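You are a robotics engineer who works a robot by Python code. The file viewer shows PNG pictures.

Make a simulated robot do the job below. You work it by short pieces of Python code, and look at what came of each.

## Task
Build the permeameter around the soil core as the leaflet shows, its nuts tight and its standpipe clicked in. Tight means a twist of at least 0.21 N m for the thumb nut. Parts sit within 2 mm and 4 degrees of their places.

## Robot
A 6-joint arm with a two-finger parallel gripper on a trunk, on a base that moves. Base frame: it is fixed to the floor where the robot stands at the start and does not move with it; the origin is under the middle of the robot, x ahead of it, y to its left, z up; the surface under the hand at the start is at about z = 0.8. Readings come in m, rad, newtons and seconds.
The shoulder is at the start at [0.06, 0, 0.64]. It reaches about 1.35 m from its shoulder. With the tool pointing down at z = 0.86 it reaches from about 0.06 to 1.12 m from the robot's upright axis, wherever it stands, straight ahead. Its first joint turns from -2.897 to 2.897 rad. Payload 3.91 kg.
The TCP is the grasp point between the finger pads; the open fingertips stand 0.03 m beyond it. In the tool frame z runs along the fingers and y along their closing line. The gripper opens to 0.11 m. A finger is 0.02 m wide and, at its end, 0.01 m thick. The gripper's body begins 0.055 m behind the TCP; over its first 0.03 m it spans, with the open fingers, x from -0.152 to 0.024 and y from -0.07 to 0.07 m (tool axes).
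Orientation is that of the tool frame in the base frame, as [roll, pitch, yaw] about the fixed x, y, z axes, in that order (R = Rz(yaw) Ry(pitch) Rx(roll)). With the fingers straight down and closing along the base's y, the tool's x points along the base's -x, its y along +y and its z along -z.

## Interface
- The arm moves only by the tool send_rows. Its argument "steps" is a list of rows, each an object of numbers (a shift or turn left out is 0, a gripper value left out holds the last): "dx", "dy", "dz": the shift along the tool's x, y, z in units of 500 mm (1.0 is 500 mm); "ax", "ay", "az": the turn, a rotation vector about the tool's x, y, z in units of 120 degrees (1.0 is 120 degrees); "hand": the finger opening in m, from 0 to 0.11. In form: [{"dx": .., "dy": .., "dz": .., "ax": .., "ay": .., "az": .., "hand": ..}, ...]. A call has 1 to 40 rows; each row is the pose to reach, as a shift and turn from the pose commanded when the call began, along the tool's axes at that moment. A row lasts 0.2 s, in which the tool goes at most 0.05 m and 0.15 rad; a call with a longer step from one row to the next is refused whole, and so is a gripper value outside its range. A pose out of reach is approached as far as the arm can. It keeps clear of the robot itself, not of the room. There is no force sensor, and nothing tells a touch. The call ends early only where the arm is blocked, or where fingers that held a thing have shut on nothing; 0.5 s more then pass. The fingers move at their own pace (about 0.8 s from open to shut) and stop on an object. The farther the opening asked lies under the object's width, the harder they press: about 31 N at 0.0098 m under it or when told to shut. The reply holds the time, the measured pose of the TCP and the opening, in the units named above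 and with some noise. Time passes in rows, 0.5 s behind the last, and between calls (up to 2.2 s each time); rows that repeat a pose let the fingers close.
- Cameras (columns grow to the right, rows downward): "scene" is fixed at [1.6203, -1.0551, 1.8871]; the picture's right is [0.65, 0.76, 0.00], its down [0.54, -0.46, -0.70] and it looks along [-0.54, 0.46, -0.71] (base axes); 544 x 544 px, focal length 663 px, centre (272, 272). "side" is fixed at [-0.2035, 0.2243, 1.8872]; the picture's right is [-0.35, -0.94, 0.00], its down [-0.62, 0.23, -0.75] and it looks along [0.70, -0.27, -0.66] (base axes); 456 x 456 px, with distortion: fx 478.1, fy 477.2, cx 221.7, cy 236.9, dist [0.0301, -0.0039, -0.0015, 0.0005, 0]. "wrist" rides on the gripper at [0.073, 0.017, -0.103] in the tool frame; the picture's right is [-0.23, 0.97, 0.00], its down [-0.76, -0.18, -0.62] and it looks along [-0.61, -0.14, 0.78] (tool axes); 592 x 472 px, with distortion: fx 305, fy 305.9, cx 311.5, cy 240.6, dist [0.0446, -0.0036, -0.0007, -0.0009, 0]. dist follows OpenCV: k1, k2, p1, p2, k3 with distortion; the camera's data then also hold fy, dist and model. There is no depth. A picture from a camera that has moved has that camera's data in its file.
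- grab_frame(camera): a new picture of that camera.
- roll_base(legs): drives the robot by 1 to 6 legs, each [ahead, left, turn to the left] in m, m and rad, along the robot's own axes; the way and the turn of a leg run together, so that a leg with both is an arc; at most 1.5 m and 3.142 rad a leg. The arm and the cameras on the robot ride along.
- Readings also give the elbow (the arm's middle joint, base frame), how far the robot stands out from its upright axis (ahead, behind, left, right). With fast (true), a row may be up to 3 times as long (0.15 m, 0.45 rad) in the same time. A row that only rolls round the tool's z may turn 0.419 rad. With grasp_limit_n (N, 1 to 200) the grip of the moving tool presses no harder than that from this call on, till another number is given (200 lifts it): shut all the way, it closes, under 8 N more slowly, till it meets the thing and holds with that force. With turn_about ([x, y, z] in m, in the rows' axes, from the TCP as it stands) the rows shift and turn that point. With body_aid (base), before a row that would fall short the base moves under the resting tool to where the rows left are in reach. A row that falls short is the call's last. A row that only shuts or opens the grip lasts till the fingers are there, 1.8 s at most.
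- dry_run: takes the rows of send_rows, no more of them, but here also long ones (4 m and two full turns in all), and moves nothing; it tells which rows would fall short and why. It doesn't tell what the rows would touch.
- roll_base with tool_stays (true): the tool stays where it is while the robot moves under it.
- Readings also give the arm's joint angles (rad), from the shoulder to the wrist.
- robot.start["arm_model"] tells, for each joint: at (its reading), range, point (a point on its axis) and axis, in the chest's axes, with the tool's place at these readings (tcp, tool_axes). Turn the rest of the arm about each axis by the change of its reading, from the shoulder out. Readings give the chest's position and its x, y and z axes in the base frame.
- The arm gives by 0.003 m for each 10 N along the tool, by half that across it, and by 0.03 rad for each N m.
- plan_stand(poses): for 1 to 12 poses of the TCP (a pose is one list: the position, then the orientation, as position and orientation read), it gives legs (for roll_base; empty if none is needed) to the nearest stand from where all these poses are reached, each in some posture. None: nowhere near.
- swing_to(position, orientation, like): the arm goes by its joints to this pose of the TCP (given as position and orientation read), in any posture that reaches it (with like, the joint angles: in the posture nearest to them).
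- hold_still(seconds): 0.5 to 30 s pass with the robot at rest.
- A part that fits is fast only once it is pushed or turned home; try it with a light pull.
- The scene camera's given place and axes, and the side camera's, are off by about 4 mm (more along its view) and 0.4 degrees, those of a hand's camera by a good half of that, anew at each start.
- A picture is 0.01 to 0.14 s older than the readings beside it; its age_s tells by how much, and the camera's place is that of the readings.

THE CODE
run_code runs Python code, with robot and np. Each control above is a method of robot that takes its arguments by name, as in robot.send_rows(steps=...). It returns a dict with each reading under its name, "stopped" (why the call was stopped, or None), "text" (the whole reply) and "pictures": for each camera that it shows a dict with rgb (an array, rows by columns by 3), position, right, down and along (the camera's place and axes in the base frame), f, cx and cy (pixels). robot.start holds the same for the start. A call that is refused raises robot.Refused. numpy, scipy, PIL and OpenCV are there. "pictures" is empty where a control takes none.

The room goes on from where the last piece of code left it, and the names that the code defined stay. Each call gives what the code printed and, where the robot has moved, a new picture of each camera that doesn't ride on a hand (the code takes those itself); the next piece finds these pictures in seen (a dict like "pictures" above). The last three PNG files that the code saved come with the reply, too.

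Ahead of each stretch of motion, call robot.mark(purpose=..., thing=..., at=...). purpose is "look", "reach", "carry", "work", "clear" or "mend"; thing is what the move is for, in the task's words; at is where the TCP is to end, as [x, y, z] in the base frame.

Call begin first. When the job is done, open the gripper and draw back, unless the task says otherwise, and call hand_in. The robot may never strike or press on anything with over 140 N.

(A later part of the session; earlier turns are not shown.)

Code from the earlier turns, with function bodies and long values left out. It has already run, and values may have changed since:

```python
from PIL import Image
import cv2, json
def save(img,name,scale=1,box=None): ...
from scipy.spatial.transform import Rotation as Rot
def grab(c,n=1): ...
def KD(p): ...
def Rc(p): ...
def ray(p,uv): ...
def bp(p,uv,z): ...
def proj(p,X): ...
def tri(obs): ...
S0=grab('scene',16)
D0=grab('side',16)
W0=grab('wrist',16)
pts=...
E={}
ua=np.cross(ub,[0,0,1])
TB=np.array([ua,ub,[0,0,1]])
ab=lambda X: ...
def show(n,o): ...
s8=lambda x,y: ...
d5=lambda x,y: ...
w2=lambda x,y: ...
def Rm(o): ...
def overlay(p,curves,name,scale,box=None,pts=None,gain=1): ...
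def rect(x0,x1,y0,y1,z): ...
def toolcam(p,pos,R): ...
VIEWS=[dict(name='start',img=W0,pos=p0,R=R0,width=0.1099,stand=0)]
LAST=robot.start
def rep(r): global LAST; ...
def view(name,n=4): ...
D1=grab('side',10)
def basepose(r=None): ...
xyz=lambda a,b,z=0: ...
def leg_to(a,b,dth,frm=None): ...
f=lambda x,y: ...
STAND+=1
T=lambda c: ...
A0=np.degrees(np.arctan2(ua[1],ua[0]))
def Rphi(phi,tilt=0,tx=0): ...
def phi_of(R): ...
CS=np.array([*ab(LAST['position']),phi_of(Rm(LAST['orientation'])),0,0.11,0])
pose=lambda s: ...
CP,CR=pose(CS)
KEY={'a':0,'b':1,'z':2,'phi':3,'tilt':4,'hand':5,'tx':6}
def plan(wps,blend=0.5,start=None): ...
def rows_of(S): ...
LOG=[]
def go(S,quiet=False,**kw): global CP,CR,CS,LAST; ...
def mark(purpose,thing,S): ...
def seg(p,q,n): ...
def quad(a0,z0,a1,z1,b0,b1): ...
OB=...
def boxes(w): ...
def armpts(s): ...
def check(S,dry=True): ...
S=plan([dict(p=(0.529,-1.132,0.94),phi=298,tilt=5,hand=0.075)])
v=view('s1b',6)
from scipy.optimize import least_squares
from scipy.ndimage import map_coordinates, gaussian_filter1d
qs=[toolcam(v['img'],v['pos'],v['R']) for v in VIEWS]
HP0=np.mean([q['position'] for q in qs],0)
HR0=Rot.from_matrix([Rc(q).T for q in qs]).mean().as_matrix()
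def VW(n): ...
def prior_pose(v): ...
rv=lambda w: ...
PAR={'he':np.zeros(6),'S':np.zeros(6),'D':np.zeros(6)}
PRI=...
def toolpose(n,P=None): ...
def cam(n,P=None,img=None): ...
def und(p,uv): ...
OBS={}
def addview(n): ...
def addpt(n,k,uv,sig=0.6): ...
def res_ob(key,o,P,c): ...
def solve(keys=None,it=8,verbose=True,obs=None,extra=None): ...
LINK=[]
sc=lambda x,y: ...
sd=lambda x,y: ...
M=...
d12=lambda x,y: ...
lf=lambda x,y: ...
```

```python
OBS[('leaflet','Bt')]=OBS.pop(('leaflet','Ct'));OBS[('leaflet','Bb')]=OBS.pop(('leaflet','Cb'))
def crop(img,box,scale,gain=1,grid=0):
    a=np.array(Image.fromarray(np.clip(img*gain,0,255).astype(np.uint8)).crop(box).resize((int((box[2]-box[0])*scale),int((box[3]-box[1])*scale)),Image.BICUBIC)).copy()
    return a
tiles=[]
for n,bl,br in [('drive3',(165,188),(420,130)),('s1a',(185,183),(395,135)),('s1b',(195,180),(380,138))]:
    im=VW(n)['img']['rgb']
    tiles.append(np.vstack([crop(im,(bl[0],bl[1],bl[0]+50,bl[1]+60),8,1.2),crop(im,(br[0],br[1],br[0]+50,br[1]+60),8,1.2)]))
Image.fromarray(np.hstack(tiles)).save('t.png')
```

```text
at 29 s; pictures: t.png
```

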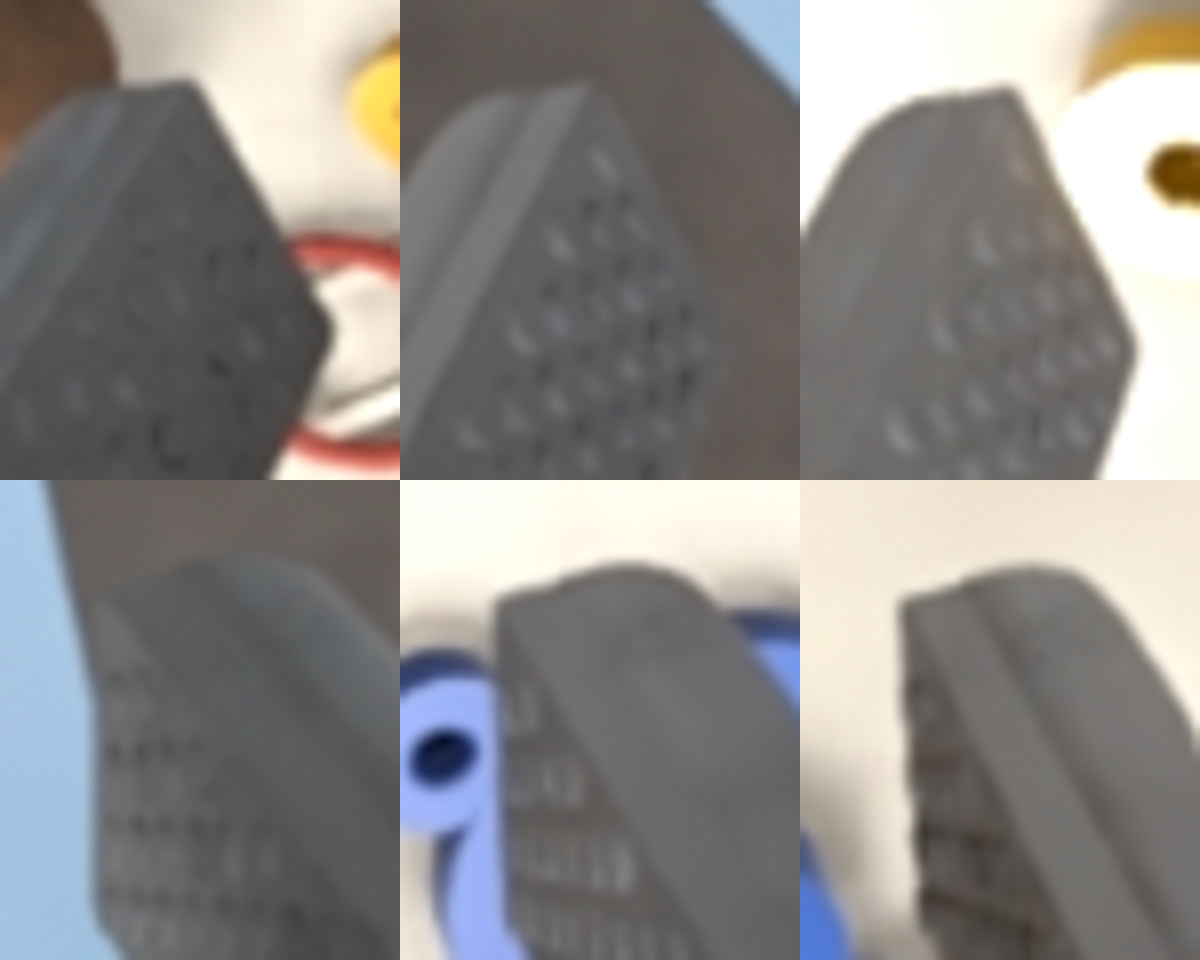

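```python
FC=[]
for w,bl,br,c in [(.1099,(165,188),(420,130),[(195,78),(337,332),(97,118),(96,435)]),(.0892,(185,183),(395,135),[(191,80),(333,345),(94,123),(107,442)]),(.0772,(195,180),(380,138),[(215,85),(340,352),(97,123),(118,442)])]:
    for (sy,sx),o,uv in zip([(-1,1),(-1,-1),(1,1),(1,-1)],[bl,bl,br,br],c): FC.append((w,sx,sy,np.array(o)+np.array(uv)/8))
_=solve(verbose=['he'])
ct=cam('tool')
def ff(x,free): return np.concatenate([proj(ct,[x[0]+sx*x[3],x[1]+sy*(w/2+x[4]*free),x[2]])-uv for w,sx,sy,uv in FC])
for free in(0,1):
    s=least_squares(ff,[0,0,.03,.01,0],args=(free,));print(s.x*1000,np.sqrt(np.mean(s.fun**2)))
def sample(img,uv): return np.stack([map_coordinates(img[...,c],[uv[...,1]-.5,uv[...,0]-.5],order=1,mode='nearest') for c in range(3)],-1)
def gmask(w,pad=2):
    m=np.zeros((472,592),np.uint8);c=cam('tool')
    for sg in(-1,1):
        for (z0,z1,t) in((FT[2],FT[2]-.025,.0105),(FT[2]-.02,-.056,.017)):
            X=np.array([[FT[0]+x,FT[1]+sg*(w/2+y),z] for x in(-.0095,.0095) for y in(0,t) for z in(z0,z1)]);cv2.fillConvexPoly(m,cv2.convexHull(np.round(proj(c,X)).astype(np.int32)),1)
    cv2.fillPoly(m,[np.array([[0,345],[592,252],[592,472],[0,472]])],1)
    return cv2.dilate(m,np.ones((2*pad+1,2*pad+1),np.uint8))
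FT=least_squares(ff,[0,0,.03,.01,0],args=(0,)).x
def circ(X,n=90,t0=0,t1=360):
    t=np.radians(np.linspace(t0,t1,n));return np.c_[X[0]+X[3]*np.cos(t),X[1]+X[3]*np.sin(t),np.full(n,X[2])]
def edges_along(c,uv,nr,rng,mask=None,thr=3,sign=0):
    H,W=c['rgb'].shape[:2];ok=(uv[:,0]>4)&(uv[:,0]<W-4)&(uv[:,1]>4)&(uv[:,1]<H-4)
    if mask is not None: ok&=mask[np.clip(uv[:,1].astype(int),0,H-1),np.clip(uv[:,0].astype(int),0,W-1)]==0
    uv=uv[ok];nr=nr[ok]
    if len(uv)==0:return np.zeros((0,2))
    s=np.arange(-rng-1.5,rng+1.51,0.1);pr=sample(c['rgb'],uv[:,None]+nr[:,None]*s[None,:,None])
    d=gaussian_filter1d(pr,6,axis=1,order=1,mode='nearest')*10
    g=np.linalg.norm(d,axis=2) if sign==0 else np.maximum(sign*d.sum(2)/1.73,0)
    g=g[:,15:-15];s=s[15:-15];i=g.argmax(1);ok=(i>0)&(i<len(s)-1)&(g.max(1)>thr)
    return (uv+nr*s[i][:,None])[ok]
def circ_edges(c,X,arcs=((0,360),),rng=2,mask=None,thr=3,sign=0):
    # arcs measured from the side facing away from the camera
    a0=np.degrees(np.arctan2(X[1]-c['position'][1],X[0]-c['position'][0]));out=[np.zeros((0,2))]
    if (X[:3]-c['position'])@c['along']<0.45*np.linalg.norm(X[:3]-c['position']): return out[0]
    for t0,t1 in arcs:
        u=proj(c,circ(X,30,a0+t0,a0+t1));n=int(np.clip(np.linalg.norm(np.diff(u,axis=0),axis=1).sum()/2,6,80))
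        uv=proj(c,circ(X,n,a0+t0,a0+t1));tg=proj(c,circ(X,n,a0+t0+.5,a0+t1+.5))-uv;nr=np.c_[tg[:,1],-tg[:,0]];nr/=np.linalg.norm(nr,axis=1)[:,None]
        nr*=np.sign(((uv-proj(c,X[:3]))*nr).sum(1))[:,None]
        out.append(edges_along(c,uv,nr,rng,mask,thr,sign))
    return np.concatenate(out)
def newc(k,X,r):
    PAR[k]=np.r_[X[:3],r,0];PRI[k]=(PAR[k].copy(),np.array([.02,.02,.02,.01,.15]))
def addcirc(n,k,img=None,**kw):
    addview(n);c=cam(n,img=img);uv=circ_edges(c,PAR[k],mask=None if n in'SD' else gmask(VW(n)['width']),**kw)
    if len(uv)>=8: OBS[(n,k)]=dict(t='circ',n=und(c,uv),uv=uv,sig=0.3*max(1,np.sqrt(len(uv)/12)))
    else: OBS.pop((n,k),None)
def showfit(n,name,scale,box=None,img=None,keys=None,gain=1,more=[]):
    c=cam(n,img=img);ks=keys if keys is not None else [k[1] for k in OBS if k[0]==n and OBS[k]['t']=='circ']
    a=overlay(c,[circ(PAR[k]) for k in ks]+more,None,scale,box,gain=gain);b=box or (0,0)
    for k in OBS:
        if k[0]==n and 'uv' in OBS[k]:
            for uv in (OBS[k]['uv']-b[:2])*scale-.5: cv2.circle(a,tuple(np.round(uv*16).astype(int).tolist()),18,(255,0,0),-1,cv2.LINE_AA,4)
    if name:Image.fromarray(a).save(name)
    return a
for k,src,r in [('c_smooth','smooth',.025),('c_speck','speck',.025),('c_core','core',.025),('c_nut1','nut1',.014),('c_nut2','nut2',.014),('c_nut3','nut3',.014),('c_rAo','ringA',.0305),('c_rAi','ringA',.026),('c_rBo','ringB',.0305),('c_rBi','ringB',.026)]: newc(k,PAR[src]+[0,0,.002*src.startswith('ring')],r)
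showfit('s1b','w.png',3,(200,0,592,280),keys=[k for k in PAR if k.startswith('c_') and k not in('c_core','c_rAo','c_rAi')])
showfit('s1a','w2.png',3.5,(160,0,520,260),keys=[k for k in PAR if k.startswith('c_')]);
```

```text
he         [ 0.6  2.2  3.  -5.6 -2.4  3.7] +- [0.8 2.2 2.6 2.9 1.9 1.7]
worst [(('start', 'At'), np.float64(0.9)), (('start', 'Bt'), np.float64(0.79)), (('s1a', 'smooth'), np.float64(0.58)), (('leaflet', 'Bt'), np.float64(0.53)), (('leaflet', 'At'), np.float64(0.51)), (('s1a', 'nut3'), np.float64(0.46))] median 0.15518143656549238
[ 0.8347 -0.515  22.194   9.588   0.    ] 0.3734732697734733
[ 0.4468 -0.614  22.8922  9.6421  0.2658] 0.3686124992720849
at 29 s; pictures: w.png, w2.png
```

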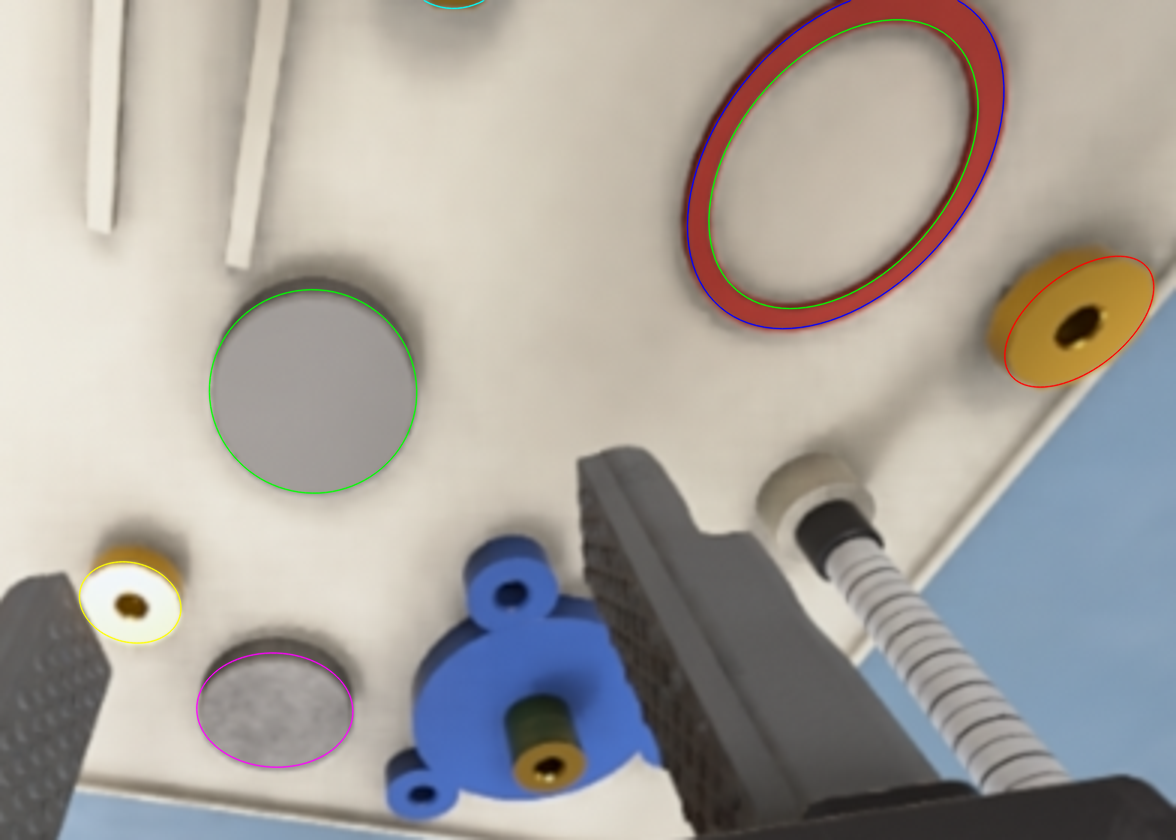

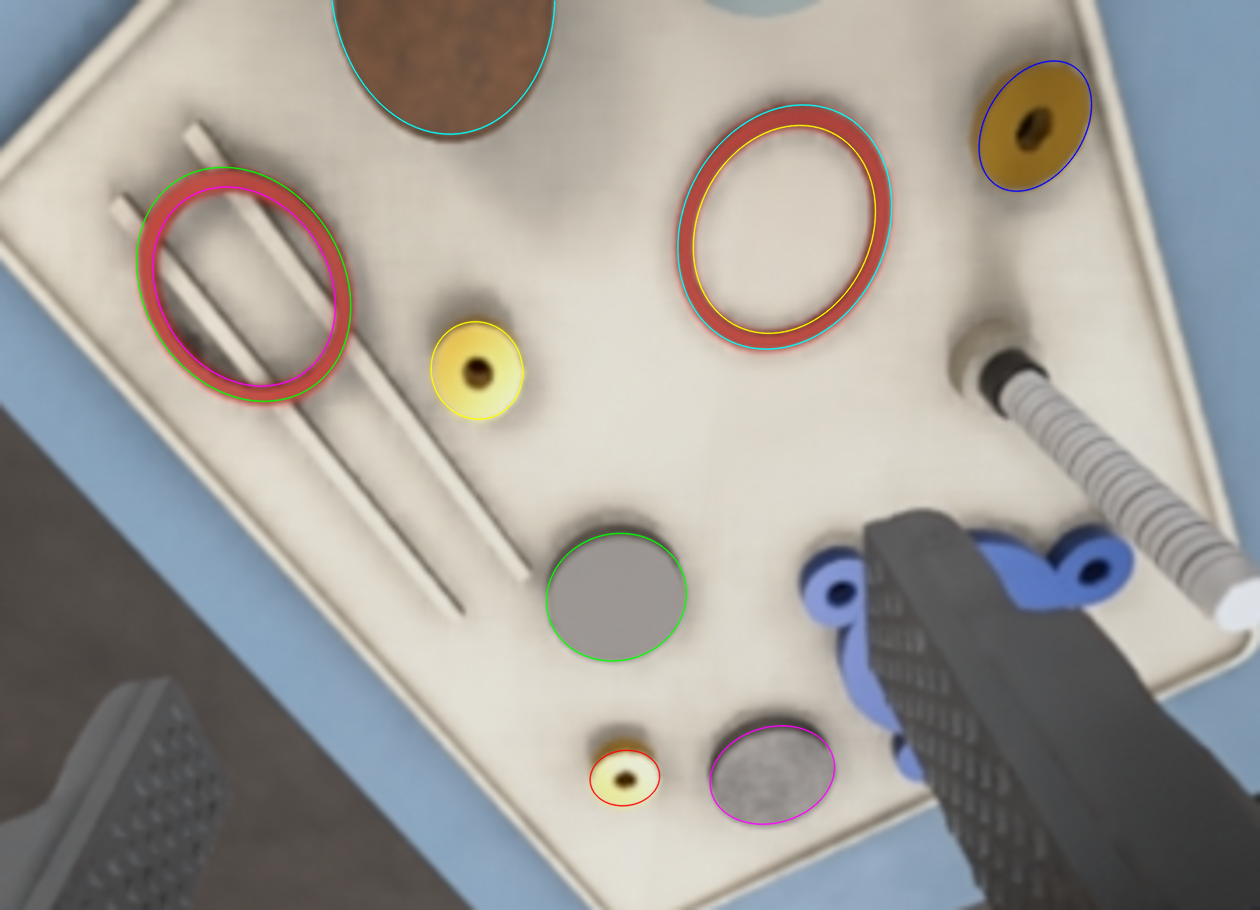

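```python
for i,(w,sx,sy,uv) in enumerate(FC):
    k='f%d'%i;PAR[k]=np.array([sx*.0096,sy*(w/2+.0001),.026]);PRI[k]=(PAR[k].copy(),np.array([.0001,.0001,.0001]));addpt('tool',k,uv,0.5)
_=solve(verbose=['he'])
FT=np.array([0,0,.026])
for k,src,r in [('c_smooth','smooth',.025),('c_speck','speck',.025),('c_core','core',.025),('c_nut1','nut1',.014),('c_nut2','nut2',.014),('c_nut3','nut3',.014),('c_rAo','ringA',.031),('c_rAi','ringA',.026),('c_rBo','ringB',.031),('c_rBi','ringB',.026)]: newc(k,PAR[src]+[0,0,.002*src.startswith('ring')],r)
newc('b_smooth',PAR['smooth']-[0,0,.009],.025);newc('b_speck',PAR['speck']-[0,0,.009],.025);newc('b_rBo',PAR['ringB']-[0,0,.0015],.031);newc('b_rBi',PAR['ringB']-[0,0,.0015],.026);newc('b_nut2',PAR['nut2']-[0,0,.012],.014);newc('b_nut3',PAR['nut3']-[0,0,.012],.014)
for k in list(OBS):
    if k[1] in('smooth','speck','core','ringA','ringB'): OBS.pop(k)
LINK=[]
def same(k1,k2,js,s=2e-5):
    for j in js:LINK.append((k1,j,k2,j,0,s))
for k in('smooth','speck','rBo','rBi','nut2','nut3'):same('c_'+k,'b_'+k,(0,1,3))
same('c_rAo','c_rAi',(0,1,2));same('c_rBo','c_rBi',(0,1,2));same('b_rBo','b_rBi',(2,))
FAR=((-85,85),);NEAR=((110,250),)
for it in range(2):
  for n in ['drive3','drive4','s1a','s1b','S','D']:
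    for k in ['c_smooth','c_speck','c_core','c_nut1','c_nut2','c_nut3','c_rAo','c_rBo','b_rBi']:
        if n=='D' and k in('c_nut3','c_core'):continue
        addcirc(n,k,arcs=FAR,rng=2.2-it)
    for k in ['c_rAi','c_rBi','b_rBo']: addcirc(n,k,arcs=NEAR,rng=1.5-.5*it)
    if n in('s1a','s1b'):
        for k in['c_smooth','c_speck']: addcirc(n,k,rng=1.2)
        for k in['b_smooth','b_speck','b_nut2','b_nut3']: addcirc(n,k,arcs=NEAR,rng=1.8,sign=1)
  _=solve(it=4,verbose=['c_','b_','he','v:','S','D','A','B','C','ear','pipe','coup'] if it else False)
print(bp(cam('tool'),(300,300),-0.055))
```

```text
he         [ 1.5  0.8  6.1 -3.1 -3.1  2.1] +- [0.2 0.3 0.2 1.8 1.2 1.1]
worst [(('start', 'At'), np.float64(0.98)), (('start', 'Bt'), np.float64(0.85)), (('s1a', 'smooth'), np.float64(0.62)), (('leaflet', 'Bt'), np.float64(0.61)), (('leaflet', 'At'), np.float64(0.55)), (('tool', 'f4'), np.float64(0.51))] median 0.16825928352931702
Ab         [ 751.1 -502.3  818.6] +- [2.2 3.2 4. ]
At         [ 749.5 -498.7  912.7] +- [1.1 1.5 1.4]
Bb         [ 751.4 -589.7  819.9] +- [1.1 1.6 1.6]
Bt         [ 750.6 -586.2  912. ] +- [1.1 1.7 1.4]
Cb         [ 826.7 -543.7  818.5] +- [1.6 1.6 1.9]
Ct         [ 825.2 -546.3  912.2] +- [1.8 2.6 2.3]
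D          [ 0.2  1.4 -2.3  1.3 -0.4 -0.5] +- [4.2 4.  4.5 2.3 2.4 2.6]
S          [ 0.9  2.7 -4.8 -5.5  3.4 -2.5] +- [2.6 2.7 1.6 2.1 1.8 1.7]
b_nut2     [  497.2 -1217.1   806.1    13.7    41.2] +- [  0.3   0.4   0.8   0.2 144.6]
b_nut3     [  695.1 -1089.2   808.2    13.2  -310.4] +- [  0.3   0.3   0.6   0.1 130.9]
b_rBi      [  630.3 -1077.7   809.3    25.6   -89.1] +- [ 0.3  0.3  0.6  0.1 74.4]
b_rBo      [  630.4 -1077.7   809.3    31.    106.4] +- [ 0.3  0.3  0.6  0.1 84.1]
b_smooth   [  533.3 -1147.9   810.4    25.     68.8] +- [  0.3   0.3   0.7   0.1 118.3]
b_speck    [  546.4 -1251.9   809.7    24.8   -32.2] +- [  0.3   0.4   0.7   0.2 124.4]
c_core     [ 582.  -981.7  857.3   24.9  -16.7] +- [  0.3   0.3   0.7   0.2 130.7]
c_nut1     [  536.8 -1057.2   822.5    13.6    30.9] +- [  0.3   0.3   0.8   0.2 138.7]
c_nut2     [  497.2 -1217.1   822.6    13.7  -137.5] +- [  0.3   0.4   0.6   0.2 115.2]
c_nut3     [  695.1 -1089.2   823.1    13.2   217.4] +- [  0.3   0.3   0.6   0.1 109.3]
c_rAi      [  491.5 -1003.4   818.7    25.5    43. ] +- [  0.3   0.3   0.7   0.2 125.6]
c_rAo      [  491.5 -1003.4   818.7    30.8    60.8] +- [  0.3   0.3   0.7   0.2 107.3]
c_rBi      [  630.3 -1077.7   812.2    25.6   124.6] +- [ 0.3  0.3  0.5  0.1 82.4]
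c_rBo      [  630.3 -1077.7   812.2    31.   -117.1] +- [ 0.3  0.3  0.5  0.1 80.4]
c_smooth   [  533.3 -1147.9   820.     25.    -26.1] +- [ 0.3  0.3  0.6  0.1 93.1]
c_speck    [  546.4 -1251.9   819.8    24.8    35.9] +- [  0.3   0.4   0.6   0.2 112.1]
coupler    [  627.4 -1231.2   841.3] +- [0.5 0.6 0.9]
ear1       [  601.1 -1188.8   818.7] +- [0.4 0.5 0.9]
ear2       [  677.6 -1229.9   818.5] +- [0.5 0.6 1.1]
ear3       [  603.5 -1275.3   818.8] +- [0.6 0.6 1. ]
he         [ 1.5  0.8  6.  -2.9 -3.3  2.2] +- [0.2 0.2 0.2 1.1 0.9 0.9]
pipe       [  670.2 -1144.9   967.9] +- [0.4 0.5 0.6]
v:drive3   [ 0.4  0.3 -0.   0.7 -0.3 -0.8] +- [0.3 0.4 0.3 0.8 0.9 0.7]
v:drive4   [ 0.2 -0.2 -0.1 -0.4 -0.6  0.4] +- [0.3 0.3 0.3 0.8 0.9 0.7]
v:leaflet  [-0.2  0.1 -0.2  0.7  0.4 -0.5] +- [0.4 0.4 0.4 0.9 1.  0.9]
v:s1a      [ 0.2 -0.5  0.5 -0.9 -0.4  0.2] +- [0.3 0.3 0.3 0.8 0.8 0.6]
v:s1b      [-0.7  0.5 -0.3 -0.3  0.7  0.1] +- [0.3 0.3 0.3 0.9 0.9 0.7]
v:start    [ 0.1 -0.1  0.2 -0.5 -0.4 -0. ] +- [0.4 0.4 0.4 1.  1.  1. ]
worst [(('s1b', 'b_nut3'), np.float64(1.1)), (('start', 'At'), np.float64(0.98)), (('s1b', 'b_nut2'), np.float64(0.81)), (('s1a', 'b_nut3'), np.float64(0.78)), (('start', 'Bt'), np.float64(0.78)), (('leaflet', 'Bt'), np.float64(0.69))] median 0.19090935546014393
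[ 0.0194  0.0035 -0.055 ]
at 29 s; pictures: none, as the robot has not moved
```

```python
def Rt(phi,tilt=0,tx=0): return TB@Rphi(phi,tilt,tx)
def cmd_err(n):
    v=VW(n);p,R=toolpose(n);return (p-TB@v['cp'])*1000,Rot.from_matrix(R@(TB@v['cR']).T).as_rotvec()*1000
print(cmd_err('s1a'),cmd_err('s1b'))
def tcp_for(pt,X,phi,tilt=0,tx=0): return np.array(X[:3])-Rt(phi,tilt,tx)@np.array(pt)
OB['pipe']=(seg([.6702,-1.145,.81],[.6702,-1.145,.963],50),0.0075)
OB['studs']=(np.concatenate([seg([a,b,.82],[a,b,.908],45) for a,b in[(.7507,-.501),(.7505,-.5877),(.8258,-.545)]]),0.0045)
OB['L2']=(OB['L2'][0]+[.007,-.007,-.004],.002);OB['L1']=(OB['L1'][0]+[.007,-.007,-.004],.002)
p=tcp_for([-.001,0,.026],[*PAR['c_smooth'][:2],0.8148],300,6)-[.0003,.001,.0003]
S=plan([dict(p=p+[0,0,.03],phi=300,tilt=6,hand=0.068,v=0.12),dict(p=p,v=0.05)]);check(S);mark('reach','lower porous stone',S);go(S)
v=view('s1c',6);addview('s1c')
showfit('s1c','w.png',2.4,(0,0,592,342),keys=['c_smooth','b_smooth','c_speck','c_nut2']);
```

```text
(array([ 0.147 ,  2.1462, -0.5678]), array([2.8506, 0.0422, 2.2076])) (array([0.8346, 1.8686, 1.0982]), array([1.0066, 1.3477, 1.4505]))
9 rows {'L2': (0.132, 'forearm', 8), 'L1': (0.424, 'forearm', 0), 'pipe': (0.073, 'body', 4), 'studs': (0.388, 'forearm', 8)} maxL 0.933 j6 [-92. -91.] every row is in reach
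t 31.1 cmd [  0.5311  -1.1457   0.8403 300.       6.       0.068 ] err mm [-0.4  0.7  0.6] mrad [ 3.8  2.9 -3.9] w 0.0691 [-0.356, 0.365, 0.0, 1.527, 0.106, 1.251, -1.634]
at 31 s; pictures: scene, side, w.png
```

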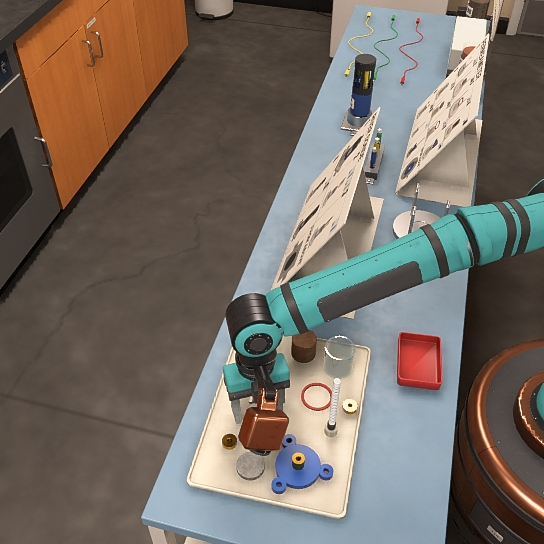

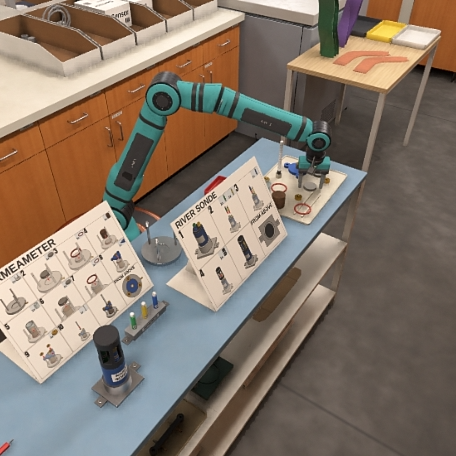

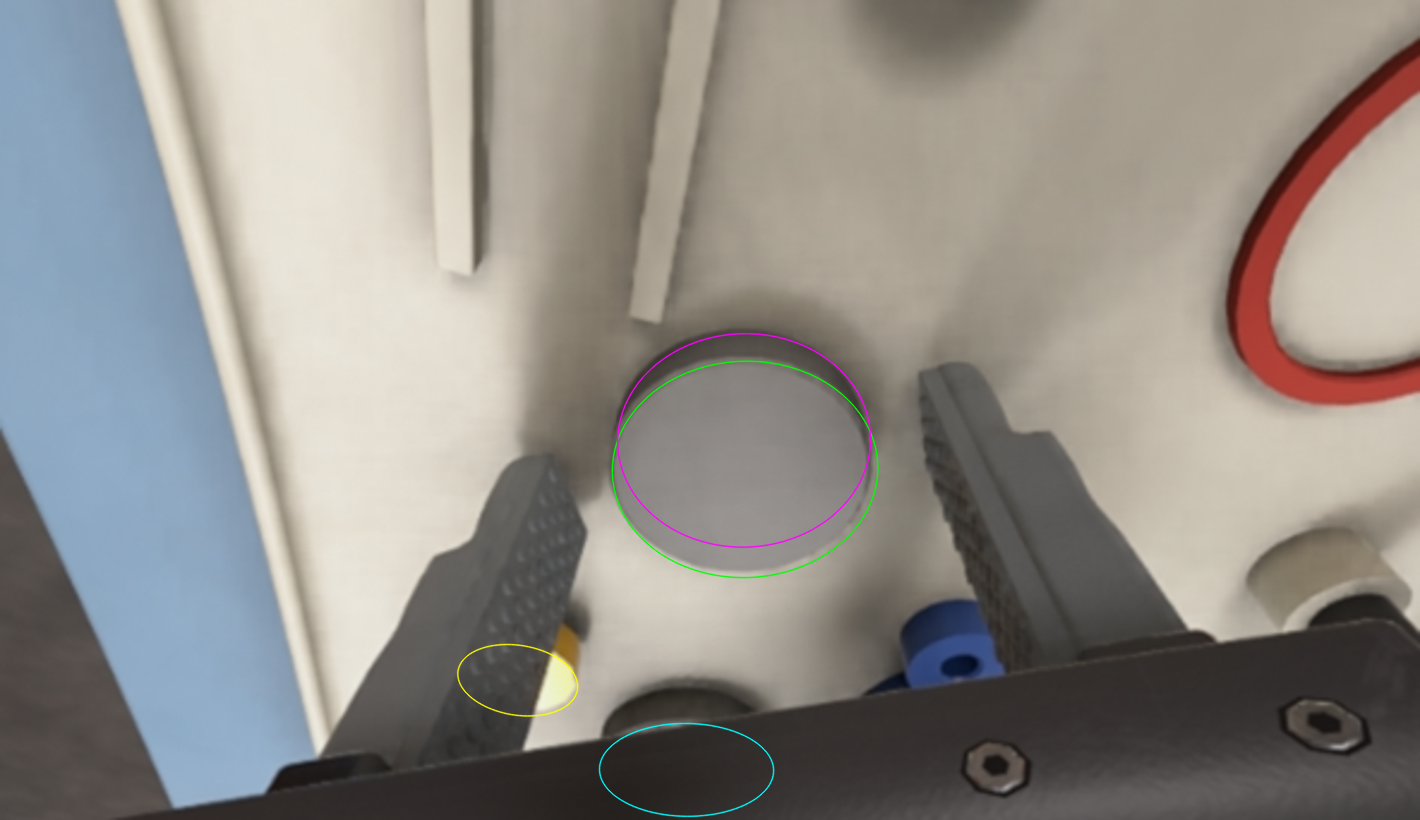

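```python
for k in list(OBS):
    if k[1] in('b_nut2','b_nut3'):OBS.pop(k)
for rng in(3.5,1.5,1):
    addcirc('s1c','c_smooth',rng=rng);addcirc('s1c','b_smooth',arcs=NEAR,rng=rng,sign=1)
    if rng<2:
        for k in['c_rBo','b_rBi']:addcirc('s1c',k,arcs=FAR,rng=rng)
        for k in['c_rBi','b_rBo']:addcirc('s1c',k,arcs=NEAR,rng=rng)
    addpt('s1c','ear1',np.array([960,664])/2.4)
    _=solve(it=3,verbose=['c_s','b_s','c_rB','b_rB','he','v:s'] if rng==1 else False)
def in_tool(n,X): p,R=toolpose(n);return (np.array(X[:3])-p)@R
print(cmd_err('s1c'),in_tool('s1c',PAR['c_smooth']),in_tool('s1c',PAR['b_smooth']))
def padlines(n):
    p,R=toolpose(n);w=VW(n)['width'];return [p+np.array([[.0096,s*w/2,-.02],[.0096,s*w/2,.026],[-.0096,s*w/2,.026],[-.0096,s*w/2,-.02]])@R.T for s in(-1,1)]
showfit('s1c','w.png',5,(200,110,440,300),keys=['c_smooth','b_smooth'],more=padlines('s1c'));
```

```text
b_rBi      [  630.4 -1077.8   808.4    25.7   -78.8] +- [ 0.1  0.1  0.3  0.1 67.9]
b_rBo      [  630.4 -1077.8   808.4    31.1    -9.1] +- [ 0.1  0.1  0.3  0.1 76.5]
b_smooth   [  533.2 -1148.    809.2    24.9    46. ] +- [ 0.1  0.1  0.4  0.1 96.5]
b_speck    [  546.3 -1252.    808.9    24.9   -25. ] +- [  0.1   0.2   0.5   0.2 124.3]
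c_rBi      [  630.4 -1077.8   811.4    25.7    23.9] +- [ 0.1  0.1  0.3  0.1 75.4]
c_rBo      [  630.4 -1077.8   811.4    31.1  -105. ] +- [ 0.1  0.1  0.3  0.1 72. ]
c_smooth   [  533.2 -1148.    819.1    24.9    48.8] +- [ 0.1  0.1  0.4  0.1 75.4]
c_speck    [  546.3 -1252.    819.1    24.9    32.9] +- [  0.1   0.2   0.4   0.2 112.1]
he         [ 1.6  1.   6.1 -1.3 -4.   2.1] +- [0.1 0.2 0.2 0.9 0.8 0.6]
v:s1a      [ 0.2 -0.7  0.3 -1.2 -0.7 -0.1] +- [0.2 0.2 0.2 0.8 0.8 0.6]
v:s1b      [-0.8  0.4 -0.7 -0.4  0.7  0.2] +- [0.2 0.2 0.2 0.9 0.9 0.6]
v:s1c      [ 0.6  0.1  0.6  0.6  1.  -0.2] +- [0.1 0.2 0.2 0.9 0.9 0.8]
v:start    [ 0.1 -0.1  0.2 -0.5 -0.4 -0. ] +- [0.4 0.4 0.4 1.  1.  1. ]
worst [(('start', 'At'), np.float64(1.05)), (('start', 'Bt'), np.float64(0.86)), (('leaflet', 'Bt'), np.float64(0.66)), (('D', 'nut3'), np.float64(0.62)), (('drive4', 'ear1'), np.float64(0.61)), (('leaflet', 'At'), np.float64(0.53))] median 0.18429691783740573
(array([0.1852, 1.5452, 1.2541]), array([ 3.5475,  2.9357, -4.1336])) [-0.0021 -0.0003  0.0227] [-0.0011 -0.0003  0.0326]
at 31 s; pictures: w.png
```

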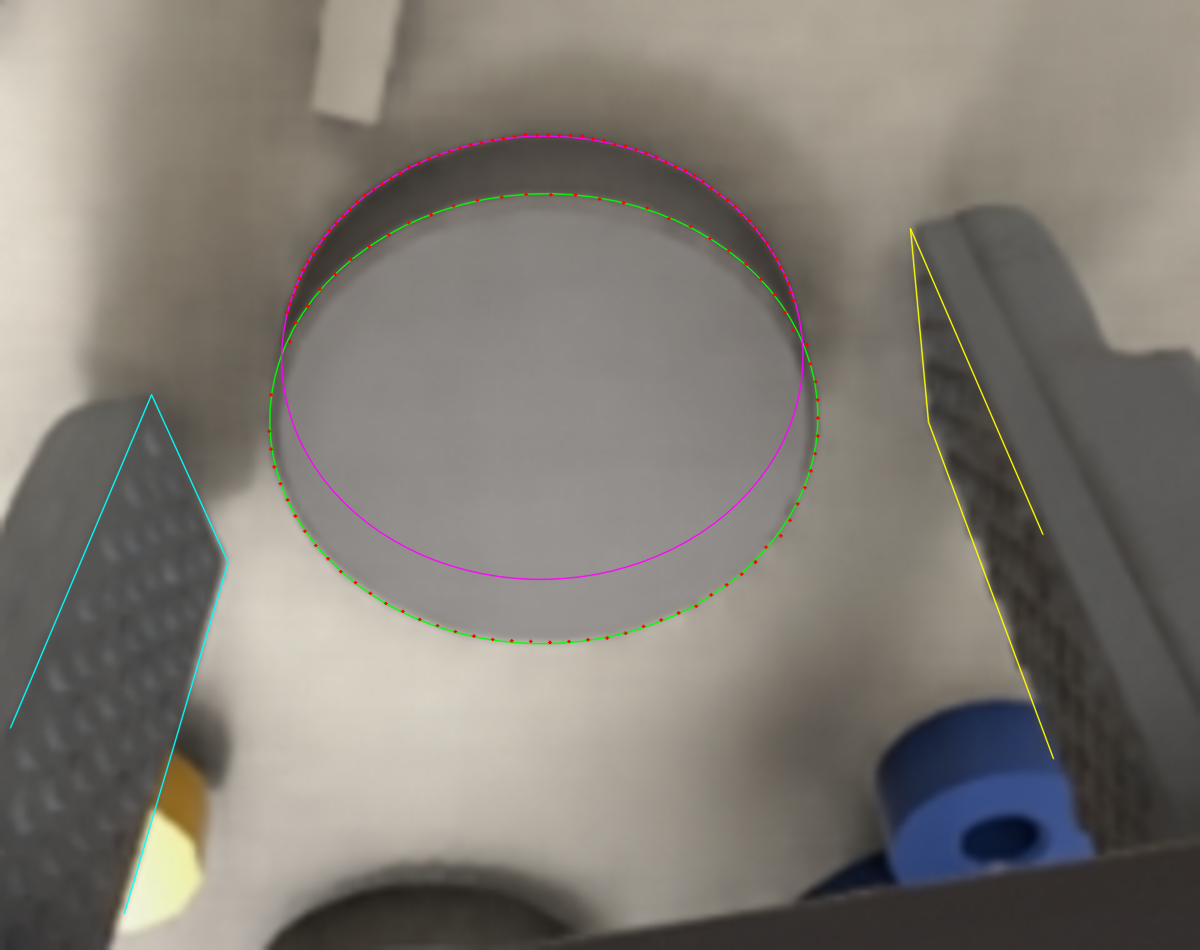

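```python
def grip(w,**kw):
    S=np.array([CS.copy()]);S[0,5]=w;return go(S,**kw)
S=plan([dict(z=CS[2]-0.002,hand=0.06,T=0.2)],blend=0.2);S=np.r_[S,S[-1:]];S[-1,5]=0.0
mark('reach','lower porous stone',S);go(S,grasp_limit_n=20)
v=view('s1d',4)
OB['tall']=(np.concatenate([circ([.582,-.982,.857,.025],24),circ([.665,-.985,.872,.031],24)]),0.001)
def checkw(S,w):
    S=S.copy();S[:,5]=w;check(S)
pB=tcp_for([-.001,0,.0306],[.7757,-.5445,.945],300,6)
S=plan([dict(z=0.87,v=0.1),dict(p=(0.54,-1.13,0.93)),dict(p=(0.60,-1.07,0.975)),dict(p=(0.785,-0.98,0.975)),dict(p=pB)]);checkw(S,.05)
save(v['img']['rgb'],'w.png',4,(200,110,440,300))
```

```text
t 32.7 cmd [  0.5311  -1.1457   0.8383 300.       6.       0.    ] err mm [ 0.8  1.8 -1. ] mrad [ 8.4 -5.   4.1] w 0.0483 [-0.356, 0.368, 0.0, 1.525, 0.105, 1.255, -1.639]
23 rows {'L2': (0.06, 'cam', 8), 'L1': (0.064, 'body', 22), 'pipe': (0.055, 'cop', 5), 'studs': (0.032, 'fing-', 20), 'tall': (0.071, 'fing+', 7)} maxL 0.910 j6 [-147.  -92.] every row is in reach
at 33 s; pictures: scene, side, w.png
```

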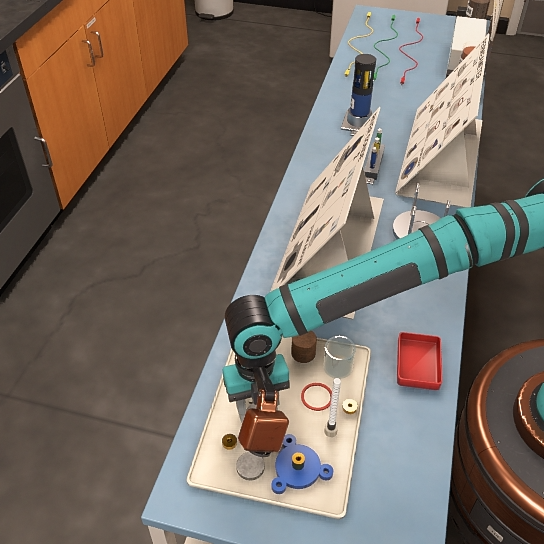

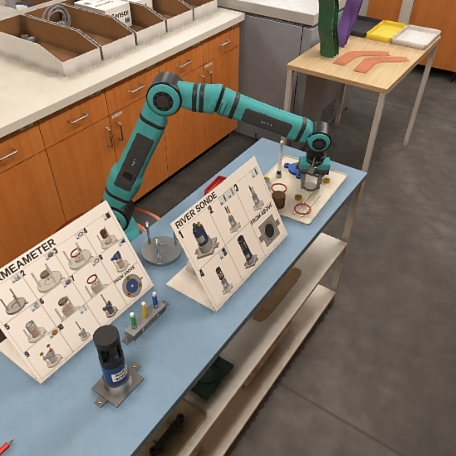

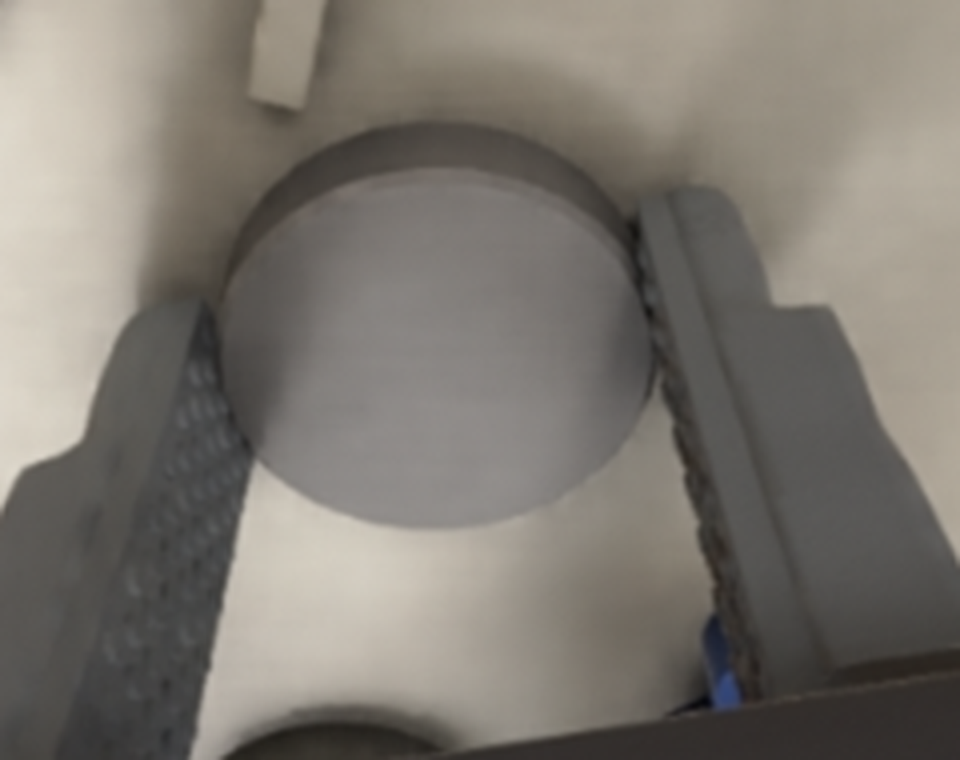

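```python
robot.mark(purpose='carry',thing='lower porous stone',at=xyz(0.774,-0.542,0.847).tolist())
go(S)
v=view('s1e',6);addview('s1e');v['S']=grab('scene',4);v['D']=grab('side',4)
newc('c_base',[.7757,-.5445,.818],.068);newc('c_rec',[.7757,-.5445,.818],.026)
showfit('s1e','w.png',4,(150,0,480,290),keys=['c_base','c_rec'],more=[np.array([PAR[k+'t'],PAR[k+'b']]) for k in 'ABC']);
```

```text
t 38.2 cmd [  0.7736  -0.5409   0.9753 300.       6.       0.    ] err mm [-0.9  2.9  1.1] mrad [ 1.8  0.3 -2.8] w 0.0483 [0.606, -0.138, 0.0, 1.888, 0.058, 1.477, -2.571]
at 38 s; pictures: scene, side, w.png
```

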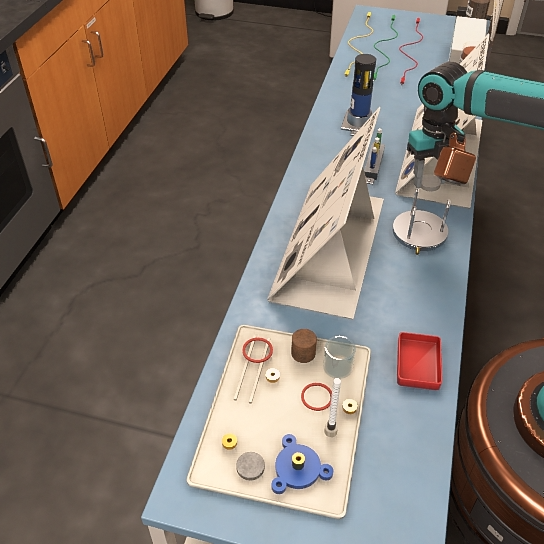

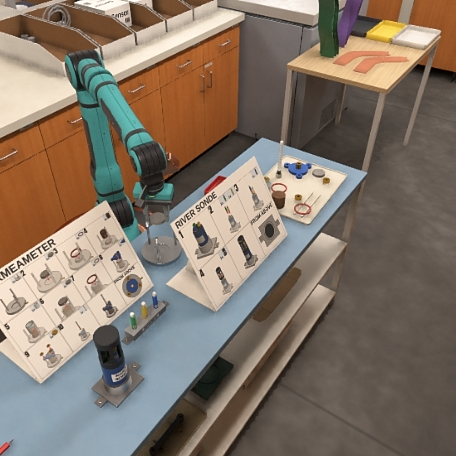

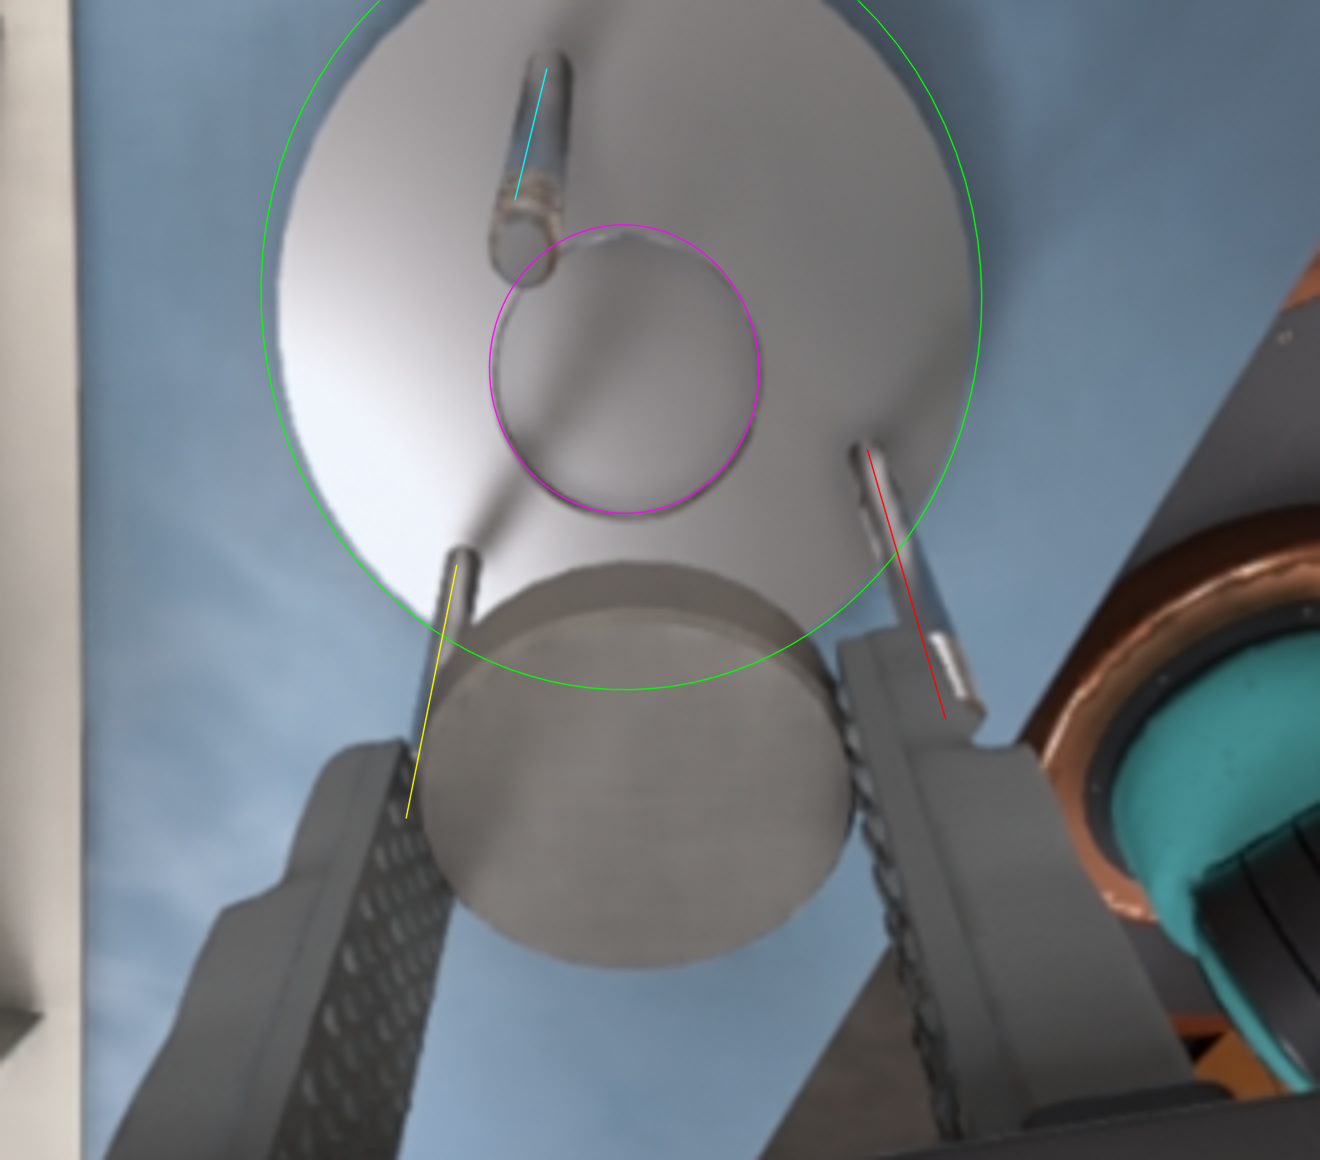

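```python
def hull_mask(c,curves,pad=2):
    m=np.zeros(c['rgb'].shape[:2],np.uint8)
    for X in curves: cv2.fillConvexPoly(m,cv2.convexHull(np.round(proj(c,X)-.5).astype(np.int32)),1)
    return cv2.dilate(m,np.ones((2*pad+1,2*pad+1),np.uint8))
def addcirc(n,k,img=None,occ=[],**kw):
    addview(n);c=cam(n,img=img);m=hull_mask(c,occ)
    if n not in('S','D'): m|=gmask(VW(n)['width'])
    uv=circ_edges(c,PAR[k],mask=m,**kw)
    if len(uv)>=6: OBS[(n,k)]=dict(t='circ',n=und(c,uv),uv=uv,sig=0.3*max(1,np.sqrt(len(uv)/12)))
    else: OBS.pop((n,k),None)
def addcyl(n,k,z0,z1,img=None,occ=[],rng=2,sides=(-1,1),thr=3):
    addview(n);c=cam(n,img=img);m=hull_mask(c,occ);X=PAR[k]
    if n not in('S','D'): m|=gmask(VW(n)['width'])
    e=X[:2]-c['position'][:2];d=np.linalg.norm(e);a0=np.arctan2(-e[1],-e[0]);out=[]
    for s in sides:
        a=a0+s*np.arccos(X[3]/d);Q=np.c_[np.tile(X[:2]+X[3]*np.array([np.cos(a),np.sin(a)]),(25,1)),np.linspace(z0,z1,25)]
        uv=proj(c,Q);tg=proj(c,Q+[0,0,1e-4])-uv;nr=np.c_[tg[:,1],-tg[:,0]];nr/=np.linalg.norm(nr,axis=1)[:,None]
        out.append(edges_along(c,uv,nr,rng,m,thr))
    uv=np.concatenate(out)
    if len(uv)>=6: OBS[(n,k)]=dict(t='cyl',n=und(c,uv),uv=uv,sig=0.4*max(1,np.sqrt(len(uv)/4)))
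def local_cam(c,p,R):
    q=dict(c);Rr=R.T@c['R'];q.update(position=(c['position']-p)@R,R=Rr,right=Rr[:,0],down=Rr[:,1],along=Rr[:,2]);return q
def fit_part(n,X0,cs,rngs=(3,1.5,1),tilt_sig=0.05,occ=[],tilt0=(0,0),yaw_sig=1e-6,zsig=0.01,name=None,box=(200,110,440,300),scale=4,gain=1,quiet=False):
    # cs: list of (dx,dy,dz,r,arcs,sign) circles in the part's frame; returns place and lean in table axes
    c=cam(n);m=hull_mask(c,occ)|gmask(VW(n)['width']);x=np.r_[X0[:3],tilt0,0];xi=x.copy()
    RR=lambda x:rv([x[3],x[4],0])@rv([0,0,x[5]])
    for rng in rngs:
        q=local_cam(c,x[:3],RR(x));U=[circ_edges(q,np.array(k[:4]),arcs=k[4],rng=rng,mask=m,sign=k[5]) for k in cs];N=[und(c,u) if len(u) else None for u in U]
        def f(x):
            q=local_cam(c,x[:3],RR(x))
            return np.concatenate([res_ob((n,'k'),dict(t='circ',n=nn,sig=1),{'k':np.r_[k[:4],0]},q) for k,nn in zip(cs,N) if nn is not None])
        def g(x):
            r=f(x);r=np.sign(r)*.4*np.sqrt(np.log1p((r/.4)**2))/.6
            return np.r_[r,(x[3:5]-xi[3:5])/tilt_sig,x[5]/yaw_sig,(x[2]-xi[2])/zsig]
        s=least_squares(g,x,x_scale=[1e-3]*3+[.02]*3);x=s.x
    sd=np.sqrt(np.diag(np.linalg.inv(s.jac.T@s.jac)))
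    if not quiet: print('part',np.round(x[:3]*1000,2),'lean deg',np.round(np.degrees(x[3:]),2),'sd',np.round(sd[:3]*1000,2),np.round(np.degrees(sd[3:]),2),'med px %.2f'%np.median(np.abs(f(x))),'n',len(f(x)),'in tool',np.round(in_tool(n,x)*1000,2))
    if name:
        a=overlay(c,[x[:3]+circ(k)@RR(x).T for k in cs],None,scale,box,gain=gain)
        for uv in (np.concatenate(U)-box[:2])*scale-.5: cv2.circle(a,tuple(np.round(uv*16).astype(int).tolist()),18,(255,0,0),-1,cv2.LINE_AA,4)
        Image.fromarray(a).save(name)
    return x
ALL=((0,360),)
STONE=[(0,0,.01,.0249,ALL,0),(0,0,0,.0249,NEAR,0)]
def from_tool(n,pt): p,R=toolpose(n);return p+R@np.array(pt)
x=fit_part('s1d',from_tool('s1d',[-.001,0,.0296]),STONE)
x=fit_part('s1e',from_tool('s1e',[-.001,0,.0296]),STONE)
cylocc=lambda x,r,z0,z1:np.r_[circ([x[0],x[1],z0,r],24),circ([x[0],x[1],z1,r],24)]
held=[cylocc(x,.025,x[2],x[2]+.01)]
ST={'A':(.751,-.5015),'B':(.751,-.588),'C':(.826,-.545)}
studocc=[cylocc(p,.0045,.818,.913) for p in ST.values()]
newc('c_base',[.776,-.5448,.818],.065);newc('c_rec',[.776,-.5448,.818],.0258);newc('b_rec',[.776,-.5448,.8155],.0258);newc('c_At',[.751,-.5015,.912],.0035)
same('c_base','c_rec',(0,1,2));same('c_rec','b_rec',(0,1,3))
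for k in 'ABC': newc('y_'+k,[*ST[k],.86],.004)
same('y_A','c_At',(0,1));same('y_A','y_B',(3,));same('y_A','y_C',(3,))
for k in list(OBS):
    if k[1] in('At','Bt','Ct','Ab','Bb','Cb'):OBS[k]['sig']=1.5
for k in 'ABC': same('y_'+k,k+'t',(0,1));same('y_'+k,k+'b',(0,1));same('c_At',k+'t',(2,),.001)
addpt('s1e','c_At',(150+523/4,248/4),.5)
for rng in(2.5,1.5,1):
    addcirc('s1e','c_base',occ=held+studocc,rng=rng)
    addcirc('S','c_base',occ=studocc,rng=rng);addcirc('D','c_base',img=D1,occ=studocc,arcs=((-20,250),),rng=rng);addcirc('start','c_base',occ=studocc,rng=rng)
    for k in 'ABC': addcyl('s1e','y_'+k,.825,.885,occ=held,rng=rng)
    _=solve(it=3,verbose=['c_base','y_','c_At','At','Bt','Ct','he','v:s','S','D'] if rng==1 else False)
PAR['c_rec'][:3]=PAR['c_base'][:3];PAR['b_rec'][:3]=PAR['c_base'][:3]-[0,0,.003]
showfit('s1e','w.png',6,(210,0,410,190),keys=['c_base','c_At'],more=[circ(PAR['c_rec'],20,-30,10),circ(PAR['b_rec'],20,-30,10),circ(PAR['c_rec'],20,-130,-80),circ(PAR['b_rec'],20,-130,-80),circ(PAR['c_rec'],20,60,90),circ(PAR['c_rec'],20,160,190)]);
```

```text
part [  533.15 -1148.17   808.36] lean deg [0.05 0.05 0.  ] sd [0.08 0.15 0.23] [0.27 0.33 0.  ] med px 0.10 n 118 in tool [-1.27 -0.19 29.75]
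part [ 775.02 -542.42  946.73] lean deg [-0.43  0.05  0.  ] sd [0.09 0.17 0.25] [0.28 0.35 0.  ] med px 0.10 n 112 in tool [-1.42 -0.19 30.01]
At         [ 750.6 -502.1  912.1] +- [0.2 0.5 1.7]
Bt         [ 751.8 -589.   912.2] +- [0.2 1.8 1.7]
Ct         [ 826.1 -544.2  912.2] +- [1.5 1.6 1.8]
D          [ 0.2  0.8 -1.4  0.7 -0.3 -0.5] +- [4.  3.8 2.6 2.3 2.4 1.6]
S          [-1.2  4.7 -5.2 -4.2  4.8 -3.5] +- [2.  2.1 1.2 1.5 1.4 1.2]
c_At       [ 750.6 -502.1  912.2    3.5    0. ] +- [  0.2   0.5   1.6  10.  150. ]
c_base     [ 776.  -544.8  818.    65.8   57.3] +- [ 0.   0.   0.   0.2 84.9]
he         [ 1.7  1.1  6.1 -0.8 -4.6  1.8] +- [0.1 0.1 0.2 0.7 0.7 0.6]
v:s1a      [ 0.2 -0.8  0.3 -1.5 -0.8 -0.1] +- [0.2 0.2 0.2 0.8 0.8 0.6]
v:s1b      [-0.7  0.4 -0.7 -0.3  0.5  0.1] +- [0.2 0.2 0.2 0.9 0.9 0.6]
v:s1c      [ 0.6  0.1  0.7  0.6  0.8 -0.3] +- [0.1 0.2 0.2 0.9 0.9 0.8]
v:s1e      [-0.5  0.7 -0.4  0.7  0.5 -0. ] +- [0.2 0.2 0.4 0.9 0.9 1. ]
v:start    [-0.2 -0.   0.  -0.2  0.3 -0.3] +- [0.3 0.3 0.4 0.8 0.8 0.9]
y_A        [ 750.6 -502.1  860.     3.9   51.7] +- [  0.2   0.5  20.    0.1 138.6]
y_B        [ 751.8 -589.   860.     3.9  -20.9] +- [  0.2   1.8  20.    0.1 135.4]
y_C        [ 826.1 -544.2  860.     3.9  -44.3] +- [  1.5   1.6  20.    0.1 136.6]
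worst [(('start', 'At'), np.float64(2.5)), (('start', 'Bt'), np.float64(2.25)), (('S', 'At'), np.float64(0.97)), (('start', 'Bb'), np.float64(0.84)), (('start', 'Ab'), np.float64(0.67)), (('S', 'Bt'), np.float64(0.66))] median 0.19650932736729881
at 38 s; pictures: w.png
```

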